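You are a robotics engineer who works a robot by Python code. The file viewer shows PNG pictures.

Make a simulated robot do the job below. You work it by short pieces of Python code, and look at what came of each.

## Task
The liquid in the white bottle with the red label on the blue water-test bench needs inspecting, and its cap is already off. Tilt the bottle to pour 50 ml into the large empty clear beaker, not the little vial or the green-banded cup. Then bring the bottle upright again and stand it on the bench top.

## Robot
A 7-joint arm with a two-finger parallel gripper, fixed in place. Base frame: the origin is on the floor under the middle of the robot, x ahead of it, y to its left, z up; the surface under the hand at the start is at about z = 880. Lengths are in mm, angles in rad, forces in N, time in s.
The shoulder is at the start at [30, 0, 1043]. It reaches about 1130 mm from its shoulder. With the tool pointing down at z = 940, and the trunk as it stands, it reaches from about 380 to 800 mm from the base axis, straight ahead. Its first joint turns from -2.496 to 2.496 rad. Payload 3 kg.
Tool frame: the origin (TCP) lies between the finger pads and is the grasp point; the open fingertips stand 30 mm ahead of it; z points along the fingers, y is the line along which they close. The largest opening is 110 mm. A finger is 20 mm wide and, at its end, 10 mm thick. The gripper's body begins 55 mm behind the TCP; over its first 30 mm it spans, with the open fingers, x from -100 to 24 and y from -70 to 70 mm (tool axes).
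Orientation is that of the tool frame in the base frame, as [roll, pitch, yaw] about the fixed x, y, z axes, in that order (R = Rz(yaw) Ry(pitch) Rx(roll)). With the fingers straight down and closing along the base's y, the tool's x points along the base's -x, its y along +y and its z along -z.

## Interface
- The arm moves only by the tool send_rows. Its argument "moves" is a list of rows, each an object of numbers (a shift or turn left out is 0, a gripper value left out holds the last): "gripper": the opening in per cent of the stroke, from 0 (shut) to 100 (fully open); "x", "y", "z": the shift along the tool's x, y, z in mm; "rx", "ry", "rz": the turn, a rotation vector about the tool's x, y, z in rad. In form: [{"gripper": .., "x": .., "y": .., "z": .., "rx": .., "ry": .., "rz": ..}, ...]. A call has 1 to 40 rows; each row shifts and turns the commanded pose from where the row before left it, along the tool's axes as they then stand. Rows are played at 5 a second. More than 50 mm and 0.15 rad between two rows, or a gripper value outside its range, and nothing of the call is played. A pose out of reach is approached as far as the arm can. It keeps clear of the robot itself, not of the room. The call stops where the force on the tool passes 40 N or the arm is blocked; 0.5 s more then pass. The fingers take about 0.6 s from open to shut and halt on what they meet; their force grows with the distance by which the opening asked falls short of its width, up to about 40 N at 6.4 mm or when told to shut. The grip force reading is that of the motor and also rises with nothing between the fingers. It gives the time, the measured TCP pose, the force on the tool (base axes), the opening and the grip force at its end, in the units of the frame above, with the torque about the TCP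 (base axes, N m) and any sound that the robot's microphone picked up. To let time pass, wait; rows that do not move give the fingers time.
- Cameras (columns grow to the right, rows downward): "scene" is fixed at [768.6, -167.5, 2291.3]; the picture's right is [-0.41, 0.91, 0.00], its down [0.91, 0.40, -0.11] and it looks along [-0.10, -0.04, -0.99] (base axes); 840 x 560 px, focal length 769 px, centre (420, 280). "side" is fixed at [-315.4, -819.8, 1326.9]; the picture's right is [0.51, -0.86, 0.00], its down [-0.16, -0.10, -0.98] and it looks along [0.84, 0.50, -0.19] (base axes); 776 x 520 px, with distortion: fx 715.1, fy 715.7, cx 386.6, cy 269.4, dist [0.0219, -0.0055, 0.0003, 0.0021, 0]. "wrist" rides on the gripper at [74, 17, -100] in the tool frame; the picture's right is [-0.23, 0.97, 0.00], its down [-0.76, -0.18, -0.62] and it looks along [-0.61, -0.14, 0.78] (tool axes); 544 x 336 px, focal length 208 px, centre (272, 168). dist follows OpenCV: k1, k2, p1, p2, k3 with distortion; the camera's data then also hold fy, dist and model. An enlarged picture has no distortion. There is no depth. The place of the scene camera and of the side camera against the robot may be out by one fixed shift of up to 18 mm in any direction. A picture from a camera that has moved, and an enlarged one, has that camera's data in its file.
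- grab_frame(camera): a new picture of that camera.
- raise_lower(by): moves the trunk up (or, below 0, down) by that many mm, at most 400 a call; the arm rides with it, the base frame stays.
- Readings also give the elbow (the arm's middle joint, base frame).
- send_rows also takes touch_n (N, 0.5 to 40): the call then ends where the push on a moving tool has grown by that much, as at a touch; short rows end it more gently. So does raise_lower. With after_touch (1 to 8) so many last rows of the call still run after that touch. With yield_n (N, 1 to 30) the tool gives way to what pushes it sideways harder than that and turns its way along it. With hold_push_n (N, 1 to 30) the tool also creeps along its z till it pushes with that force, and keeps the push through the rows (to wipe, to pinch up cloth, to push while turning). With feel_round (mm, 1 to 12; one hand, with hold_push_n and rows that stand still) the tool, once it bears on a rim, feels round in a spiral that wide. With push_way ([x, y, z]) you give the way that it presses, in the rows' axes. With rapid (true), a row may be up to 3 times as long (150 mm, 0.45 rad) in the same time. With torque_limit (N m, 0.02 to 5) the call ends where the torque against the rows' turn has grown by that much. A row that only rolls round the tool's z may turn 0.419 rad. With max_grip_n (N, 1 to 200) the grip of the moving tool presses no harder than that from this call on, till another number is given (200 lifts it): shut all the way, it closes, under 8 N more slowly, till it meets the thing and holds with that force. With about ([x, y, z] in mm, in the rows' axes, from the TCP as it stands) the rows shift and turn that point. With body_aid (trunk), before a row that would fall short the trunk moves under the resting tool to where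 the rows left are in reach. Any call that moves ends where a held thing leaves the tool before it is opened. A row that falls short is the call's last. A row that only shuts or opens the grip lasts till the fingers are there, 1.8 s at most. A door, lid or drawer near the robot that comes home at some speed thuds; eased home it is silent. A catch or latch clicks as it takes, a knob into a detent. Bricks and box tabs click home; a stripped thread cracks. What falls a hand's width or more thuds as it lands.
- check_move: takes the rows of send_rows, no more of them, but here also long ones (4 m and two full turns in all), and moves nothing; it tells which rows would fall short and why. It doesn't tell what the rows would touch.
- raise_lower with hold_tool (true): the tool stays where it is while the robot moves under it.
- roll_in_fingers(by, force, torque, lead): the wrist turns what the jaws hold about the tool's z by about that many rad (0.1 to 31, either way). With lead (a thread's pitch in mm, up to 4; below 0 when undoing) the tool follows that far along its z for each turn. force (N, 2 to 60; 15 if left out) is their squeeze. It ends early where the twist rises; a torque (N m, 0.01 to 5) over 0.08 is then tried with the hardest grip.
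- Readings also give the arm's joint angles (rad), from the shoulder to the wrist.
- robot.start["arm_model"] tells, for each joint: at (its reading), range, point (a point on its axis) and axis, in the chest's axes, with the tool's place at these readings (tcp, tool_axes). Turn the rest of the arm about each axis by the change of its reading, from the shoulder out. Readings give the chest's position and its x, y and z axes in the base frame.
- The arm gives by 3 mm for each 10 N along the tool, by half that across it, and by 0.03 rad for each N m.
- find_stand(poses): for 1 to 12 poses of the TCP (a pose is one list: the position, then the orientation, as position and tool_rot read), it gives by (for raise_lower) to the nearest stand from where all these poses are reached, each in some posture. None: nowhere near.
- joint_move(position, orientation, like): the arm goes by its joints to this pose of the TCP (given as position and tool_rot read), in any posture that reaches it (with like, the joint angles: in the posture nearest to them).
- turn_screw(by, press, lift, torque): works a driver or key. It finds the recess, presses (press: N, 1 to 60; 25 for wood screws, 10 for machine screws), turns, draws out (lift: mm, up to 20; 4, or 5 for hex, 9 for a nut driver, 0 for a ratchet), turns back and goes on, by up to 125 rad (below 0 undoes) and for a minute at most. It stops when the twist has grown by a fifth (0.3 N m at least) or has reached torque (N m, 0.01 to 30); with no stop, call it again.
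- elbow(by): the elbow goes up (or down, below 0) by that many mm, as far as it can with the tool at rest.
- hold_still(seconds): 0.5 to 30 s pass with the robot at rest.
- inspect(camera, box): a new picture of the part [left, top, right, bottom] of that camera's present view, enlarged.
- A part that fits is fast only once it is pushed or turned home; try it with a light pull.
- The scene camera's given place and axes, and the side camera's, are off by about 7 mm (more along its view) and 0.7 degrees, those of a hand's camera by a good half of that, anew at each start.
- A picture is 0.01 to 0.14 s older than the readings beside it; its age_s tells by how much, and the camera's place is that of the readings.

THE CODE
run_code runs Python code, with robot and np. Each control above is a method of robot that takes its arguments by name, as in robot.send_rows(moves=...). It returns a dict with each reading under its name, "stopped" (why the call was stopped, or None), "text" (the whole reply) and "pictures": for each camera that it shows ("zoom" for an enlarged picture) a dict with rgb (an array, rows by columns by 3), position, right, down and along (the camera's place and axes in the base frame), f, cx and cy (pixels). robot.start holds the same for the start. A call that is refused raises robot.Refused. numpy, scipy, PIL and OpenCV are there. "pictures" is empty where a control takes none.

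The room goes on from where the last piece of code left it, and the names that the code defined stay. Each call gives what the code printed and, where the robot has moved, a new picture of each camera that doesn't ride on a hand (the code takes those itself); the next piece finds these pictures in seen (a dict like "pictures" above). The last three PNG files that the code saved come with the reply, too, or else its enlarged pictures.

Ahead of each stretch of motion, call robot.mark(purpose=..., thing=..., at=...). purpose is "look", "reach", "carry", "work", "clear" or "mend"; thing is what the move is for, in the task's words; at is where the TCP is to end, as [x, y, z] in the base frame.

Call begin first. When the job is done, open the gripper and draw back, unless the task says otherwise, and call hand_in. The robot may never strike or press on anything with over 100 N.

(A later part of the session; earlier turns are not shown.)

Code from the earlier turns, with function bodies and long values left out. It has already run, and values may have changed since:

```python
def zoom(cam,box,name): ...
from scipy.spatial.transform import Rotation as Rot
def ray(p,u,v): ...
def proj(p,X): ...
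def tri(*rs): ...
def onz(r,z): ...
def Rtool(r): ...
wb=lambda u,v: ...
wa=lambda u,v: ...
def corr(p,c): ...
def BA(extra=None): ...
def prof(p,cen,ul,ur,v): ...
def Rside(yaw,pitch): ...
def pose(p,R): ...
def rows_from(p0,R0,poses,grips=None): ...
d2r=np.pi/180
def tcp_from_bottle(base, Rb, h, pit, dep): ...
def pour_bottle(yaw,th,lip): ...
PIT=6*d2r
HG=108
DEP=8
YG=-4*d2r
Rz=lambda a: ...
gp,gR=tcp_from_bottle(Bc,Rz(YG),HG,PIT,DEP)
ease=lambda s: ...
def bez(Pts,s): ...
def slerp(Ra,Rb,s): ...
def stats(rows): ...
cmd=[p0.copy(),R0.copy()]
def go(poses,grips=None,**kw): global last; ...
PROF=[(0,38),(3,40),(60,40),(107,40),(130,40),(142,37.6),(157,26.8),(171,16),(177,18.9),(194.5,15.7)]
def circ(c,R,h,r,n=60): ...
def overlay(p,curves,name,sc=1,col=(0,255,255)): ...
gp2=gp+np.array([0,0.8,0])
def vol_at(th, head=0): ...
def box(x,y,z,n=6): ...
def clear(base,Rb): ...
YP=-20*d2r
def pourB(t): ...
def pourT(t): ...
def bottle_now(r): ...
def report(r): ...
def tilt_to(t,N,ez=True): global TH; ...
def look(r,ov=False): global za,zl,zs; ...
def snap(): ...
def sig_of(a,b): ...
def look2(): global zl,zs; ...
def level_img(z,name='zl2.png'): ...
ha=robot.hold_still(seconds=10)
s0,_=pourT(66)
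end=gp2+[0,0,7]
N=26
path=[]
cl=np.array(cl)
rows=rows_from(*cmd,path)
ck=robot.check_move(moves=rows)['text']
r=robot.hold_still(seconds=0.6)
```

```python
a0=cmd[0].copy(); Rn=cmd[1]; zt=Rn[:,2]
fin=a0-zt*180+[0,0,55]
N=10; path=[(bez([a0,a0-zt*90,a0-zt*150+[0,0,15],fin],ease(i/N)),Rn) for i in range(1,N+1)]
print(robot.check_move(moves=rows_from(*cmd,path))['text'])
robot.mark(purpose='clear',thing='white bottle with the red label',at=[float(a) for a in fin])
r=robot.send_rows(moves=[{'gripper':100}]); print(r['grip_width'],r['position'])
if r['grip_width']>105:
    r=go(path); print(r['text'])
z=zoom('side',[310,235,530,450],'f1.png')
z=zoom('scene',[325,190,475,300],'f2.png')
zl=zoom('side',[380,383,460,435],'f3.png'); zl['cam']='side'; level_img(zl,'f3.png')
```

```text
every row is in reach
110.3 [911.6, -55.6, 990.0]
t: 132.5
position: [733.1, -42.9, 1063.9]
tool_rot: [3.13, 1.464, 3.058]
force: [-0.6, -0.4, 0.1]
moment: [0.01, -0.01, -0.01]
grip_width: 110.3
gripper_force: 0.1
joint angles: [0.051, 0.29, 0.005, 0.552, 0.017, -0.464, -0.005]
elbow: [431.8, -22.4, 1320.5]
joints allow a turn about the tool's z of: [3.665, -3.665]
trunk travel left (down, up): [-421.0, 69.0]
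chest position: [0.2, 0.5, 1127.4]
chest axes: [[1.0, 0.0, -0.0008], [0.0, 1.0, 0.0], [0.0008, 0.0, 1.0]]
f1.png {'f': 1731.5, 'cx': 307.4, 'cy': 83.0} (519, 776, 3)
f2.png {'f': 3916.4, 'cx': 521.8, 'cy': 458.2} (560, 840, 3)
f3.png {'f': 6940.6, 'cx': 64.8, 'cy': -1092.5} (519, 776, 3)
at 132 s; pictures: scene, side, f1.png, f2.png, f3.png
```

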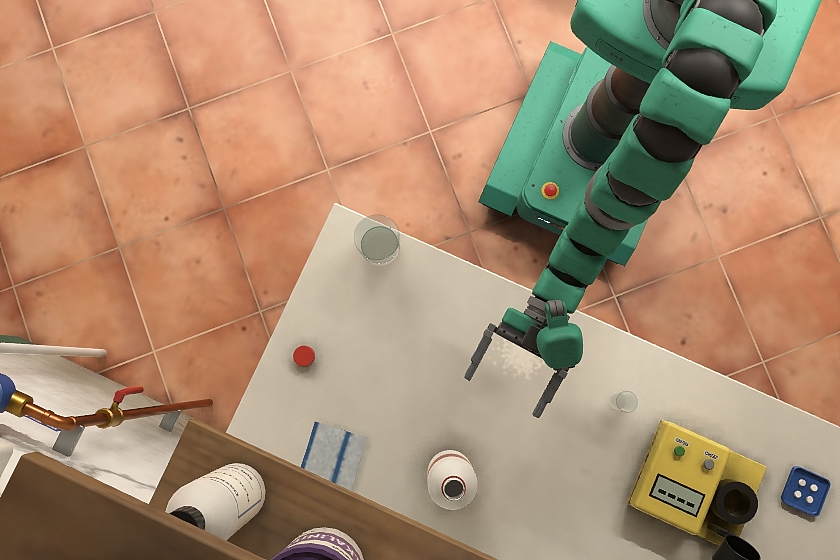

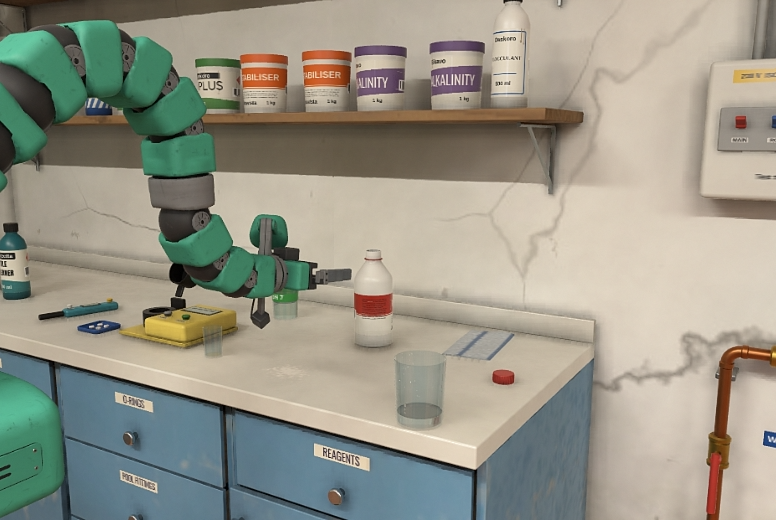

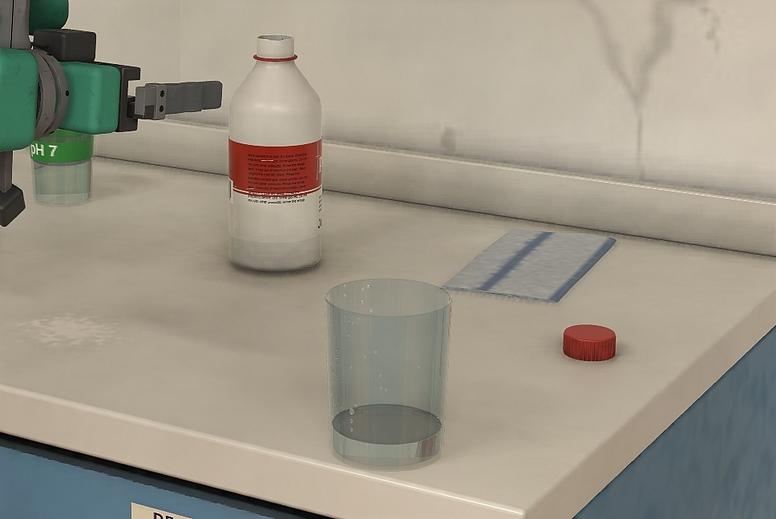

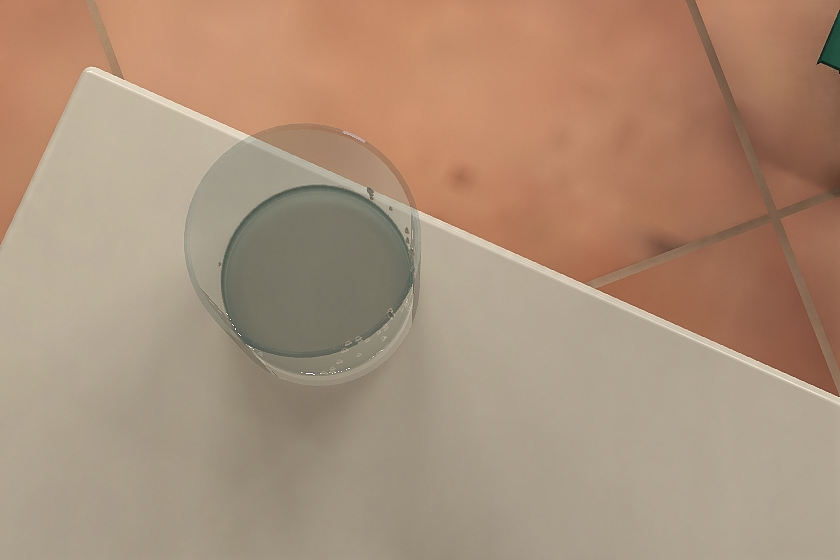

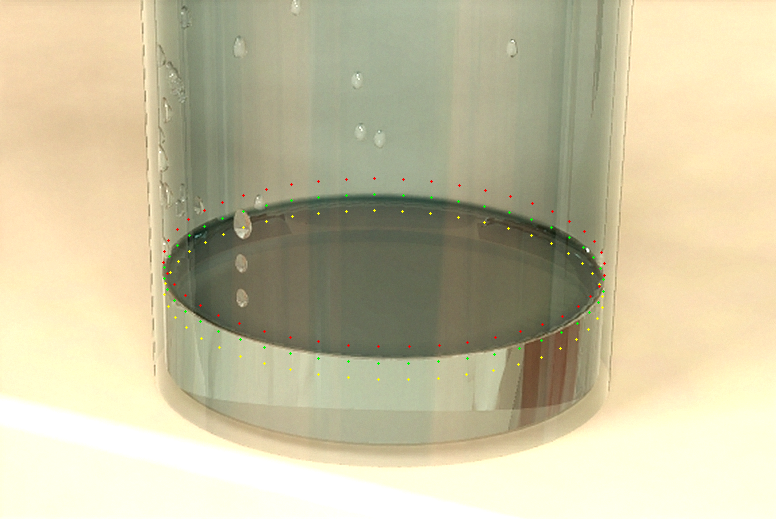

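Request:
hand_in()

```text
Handed in.
```

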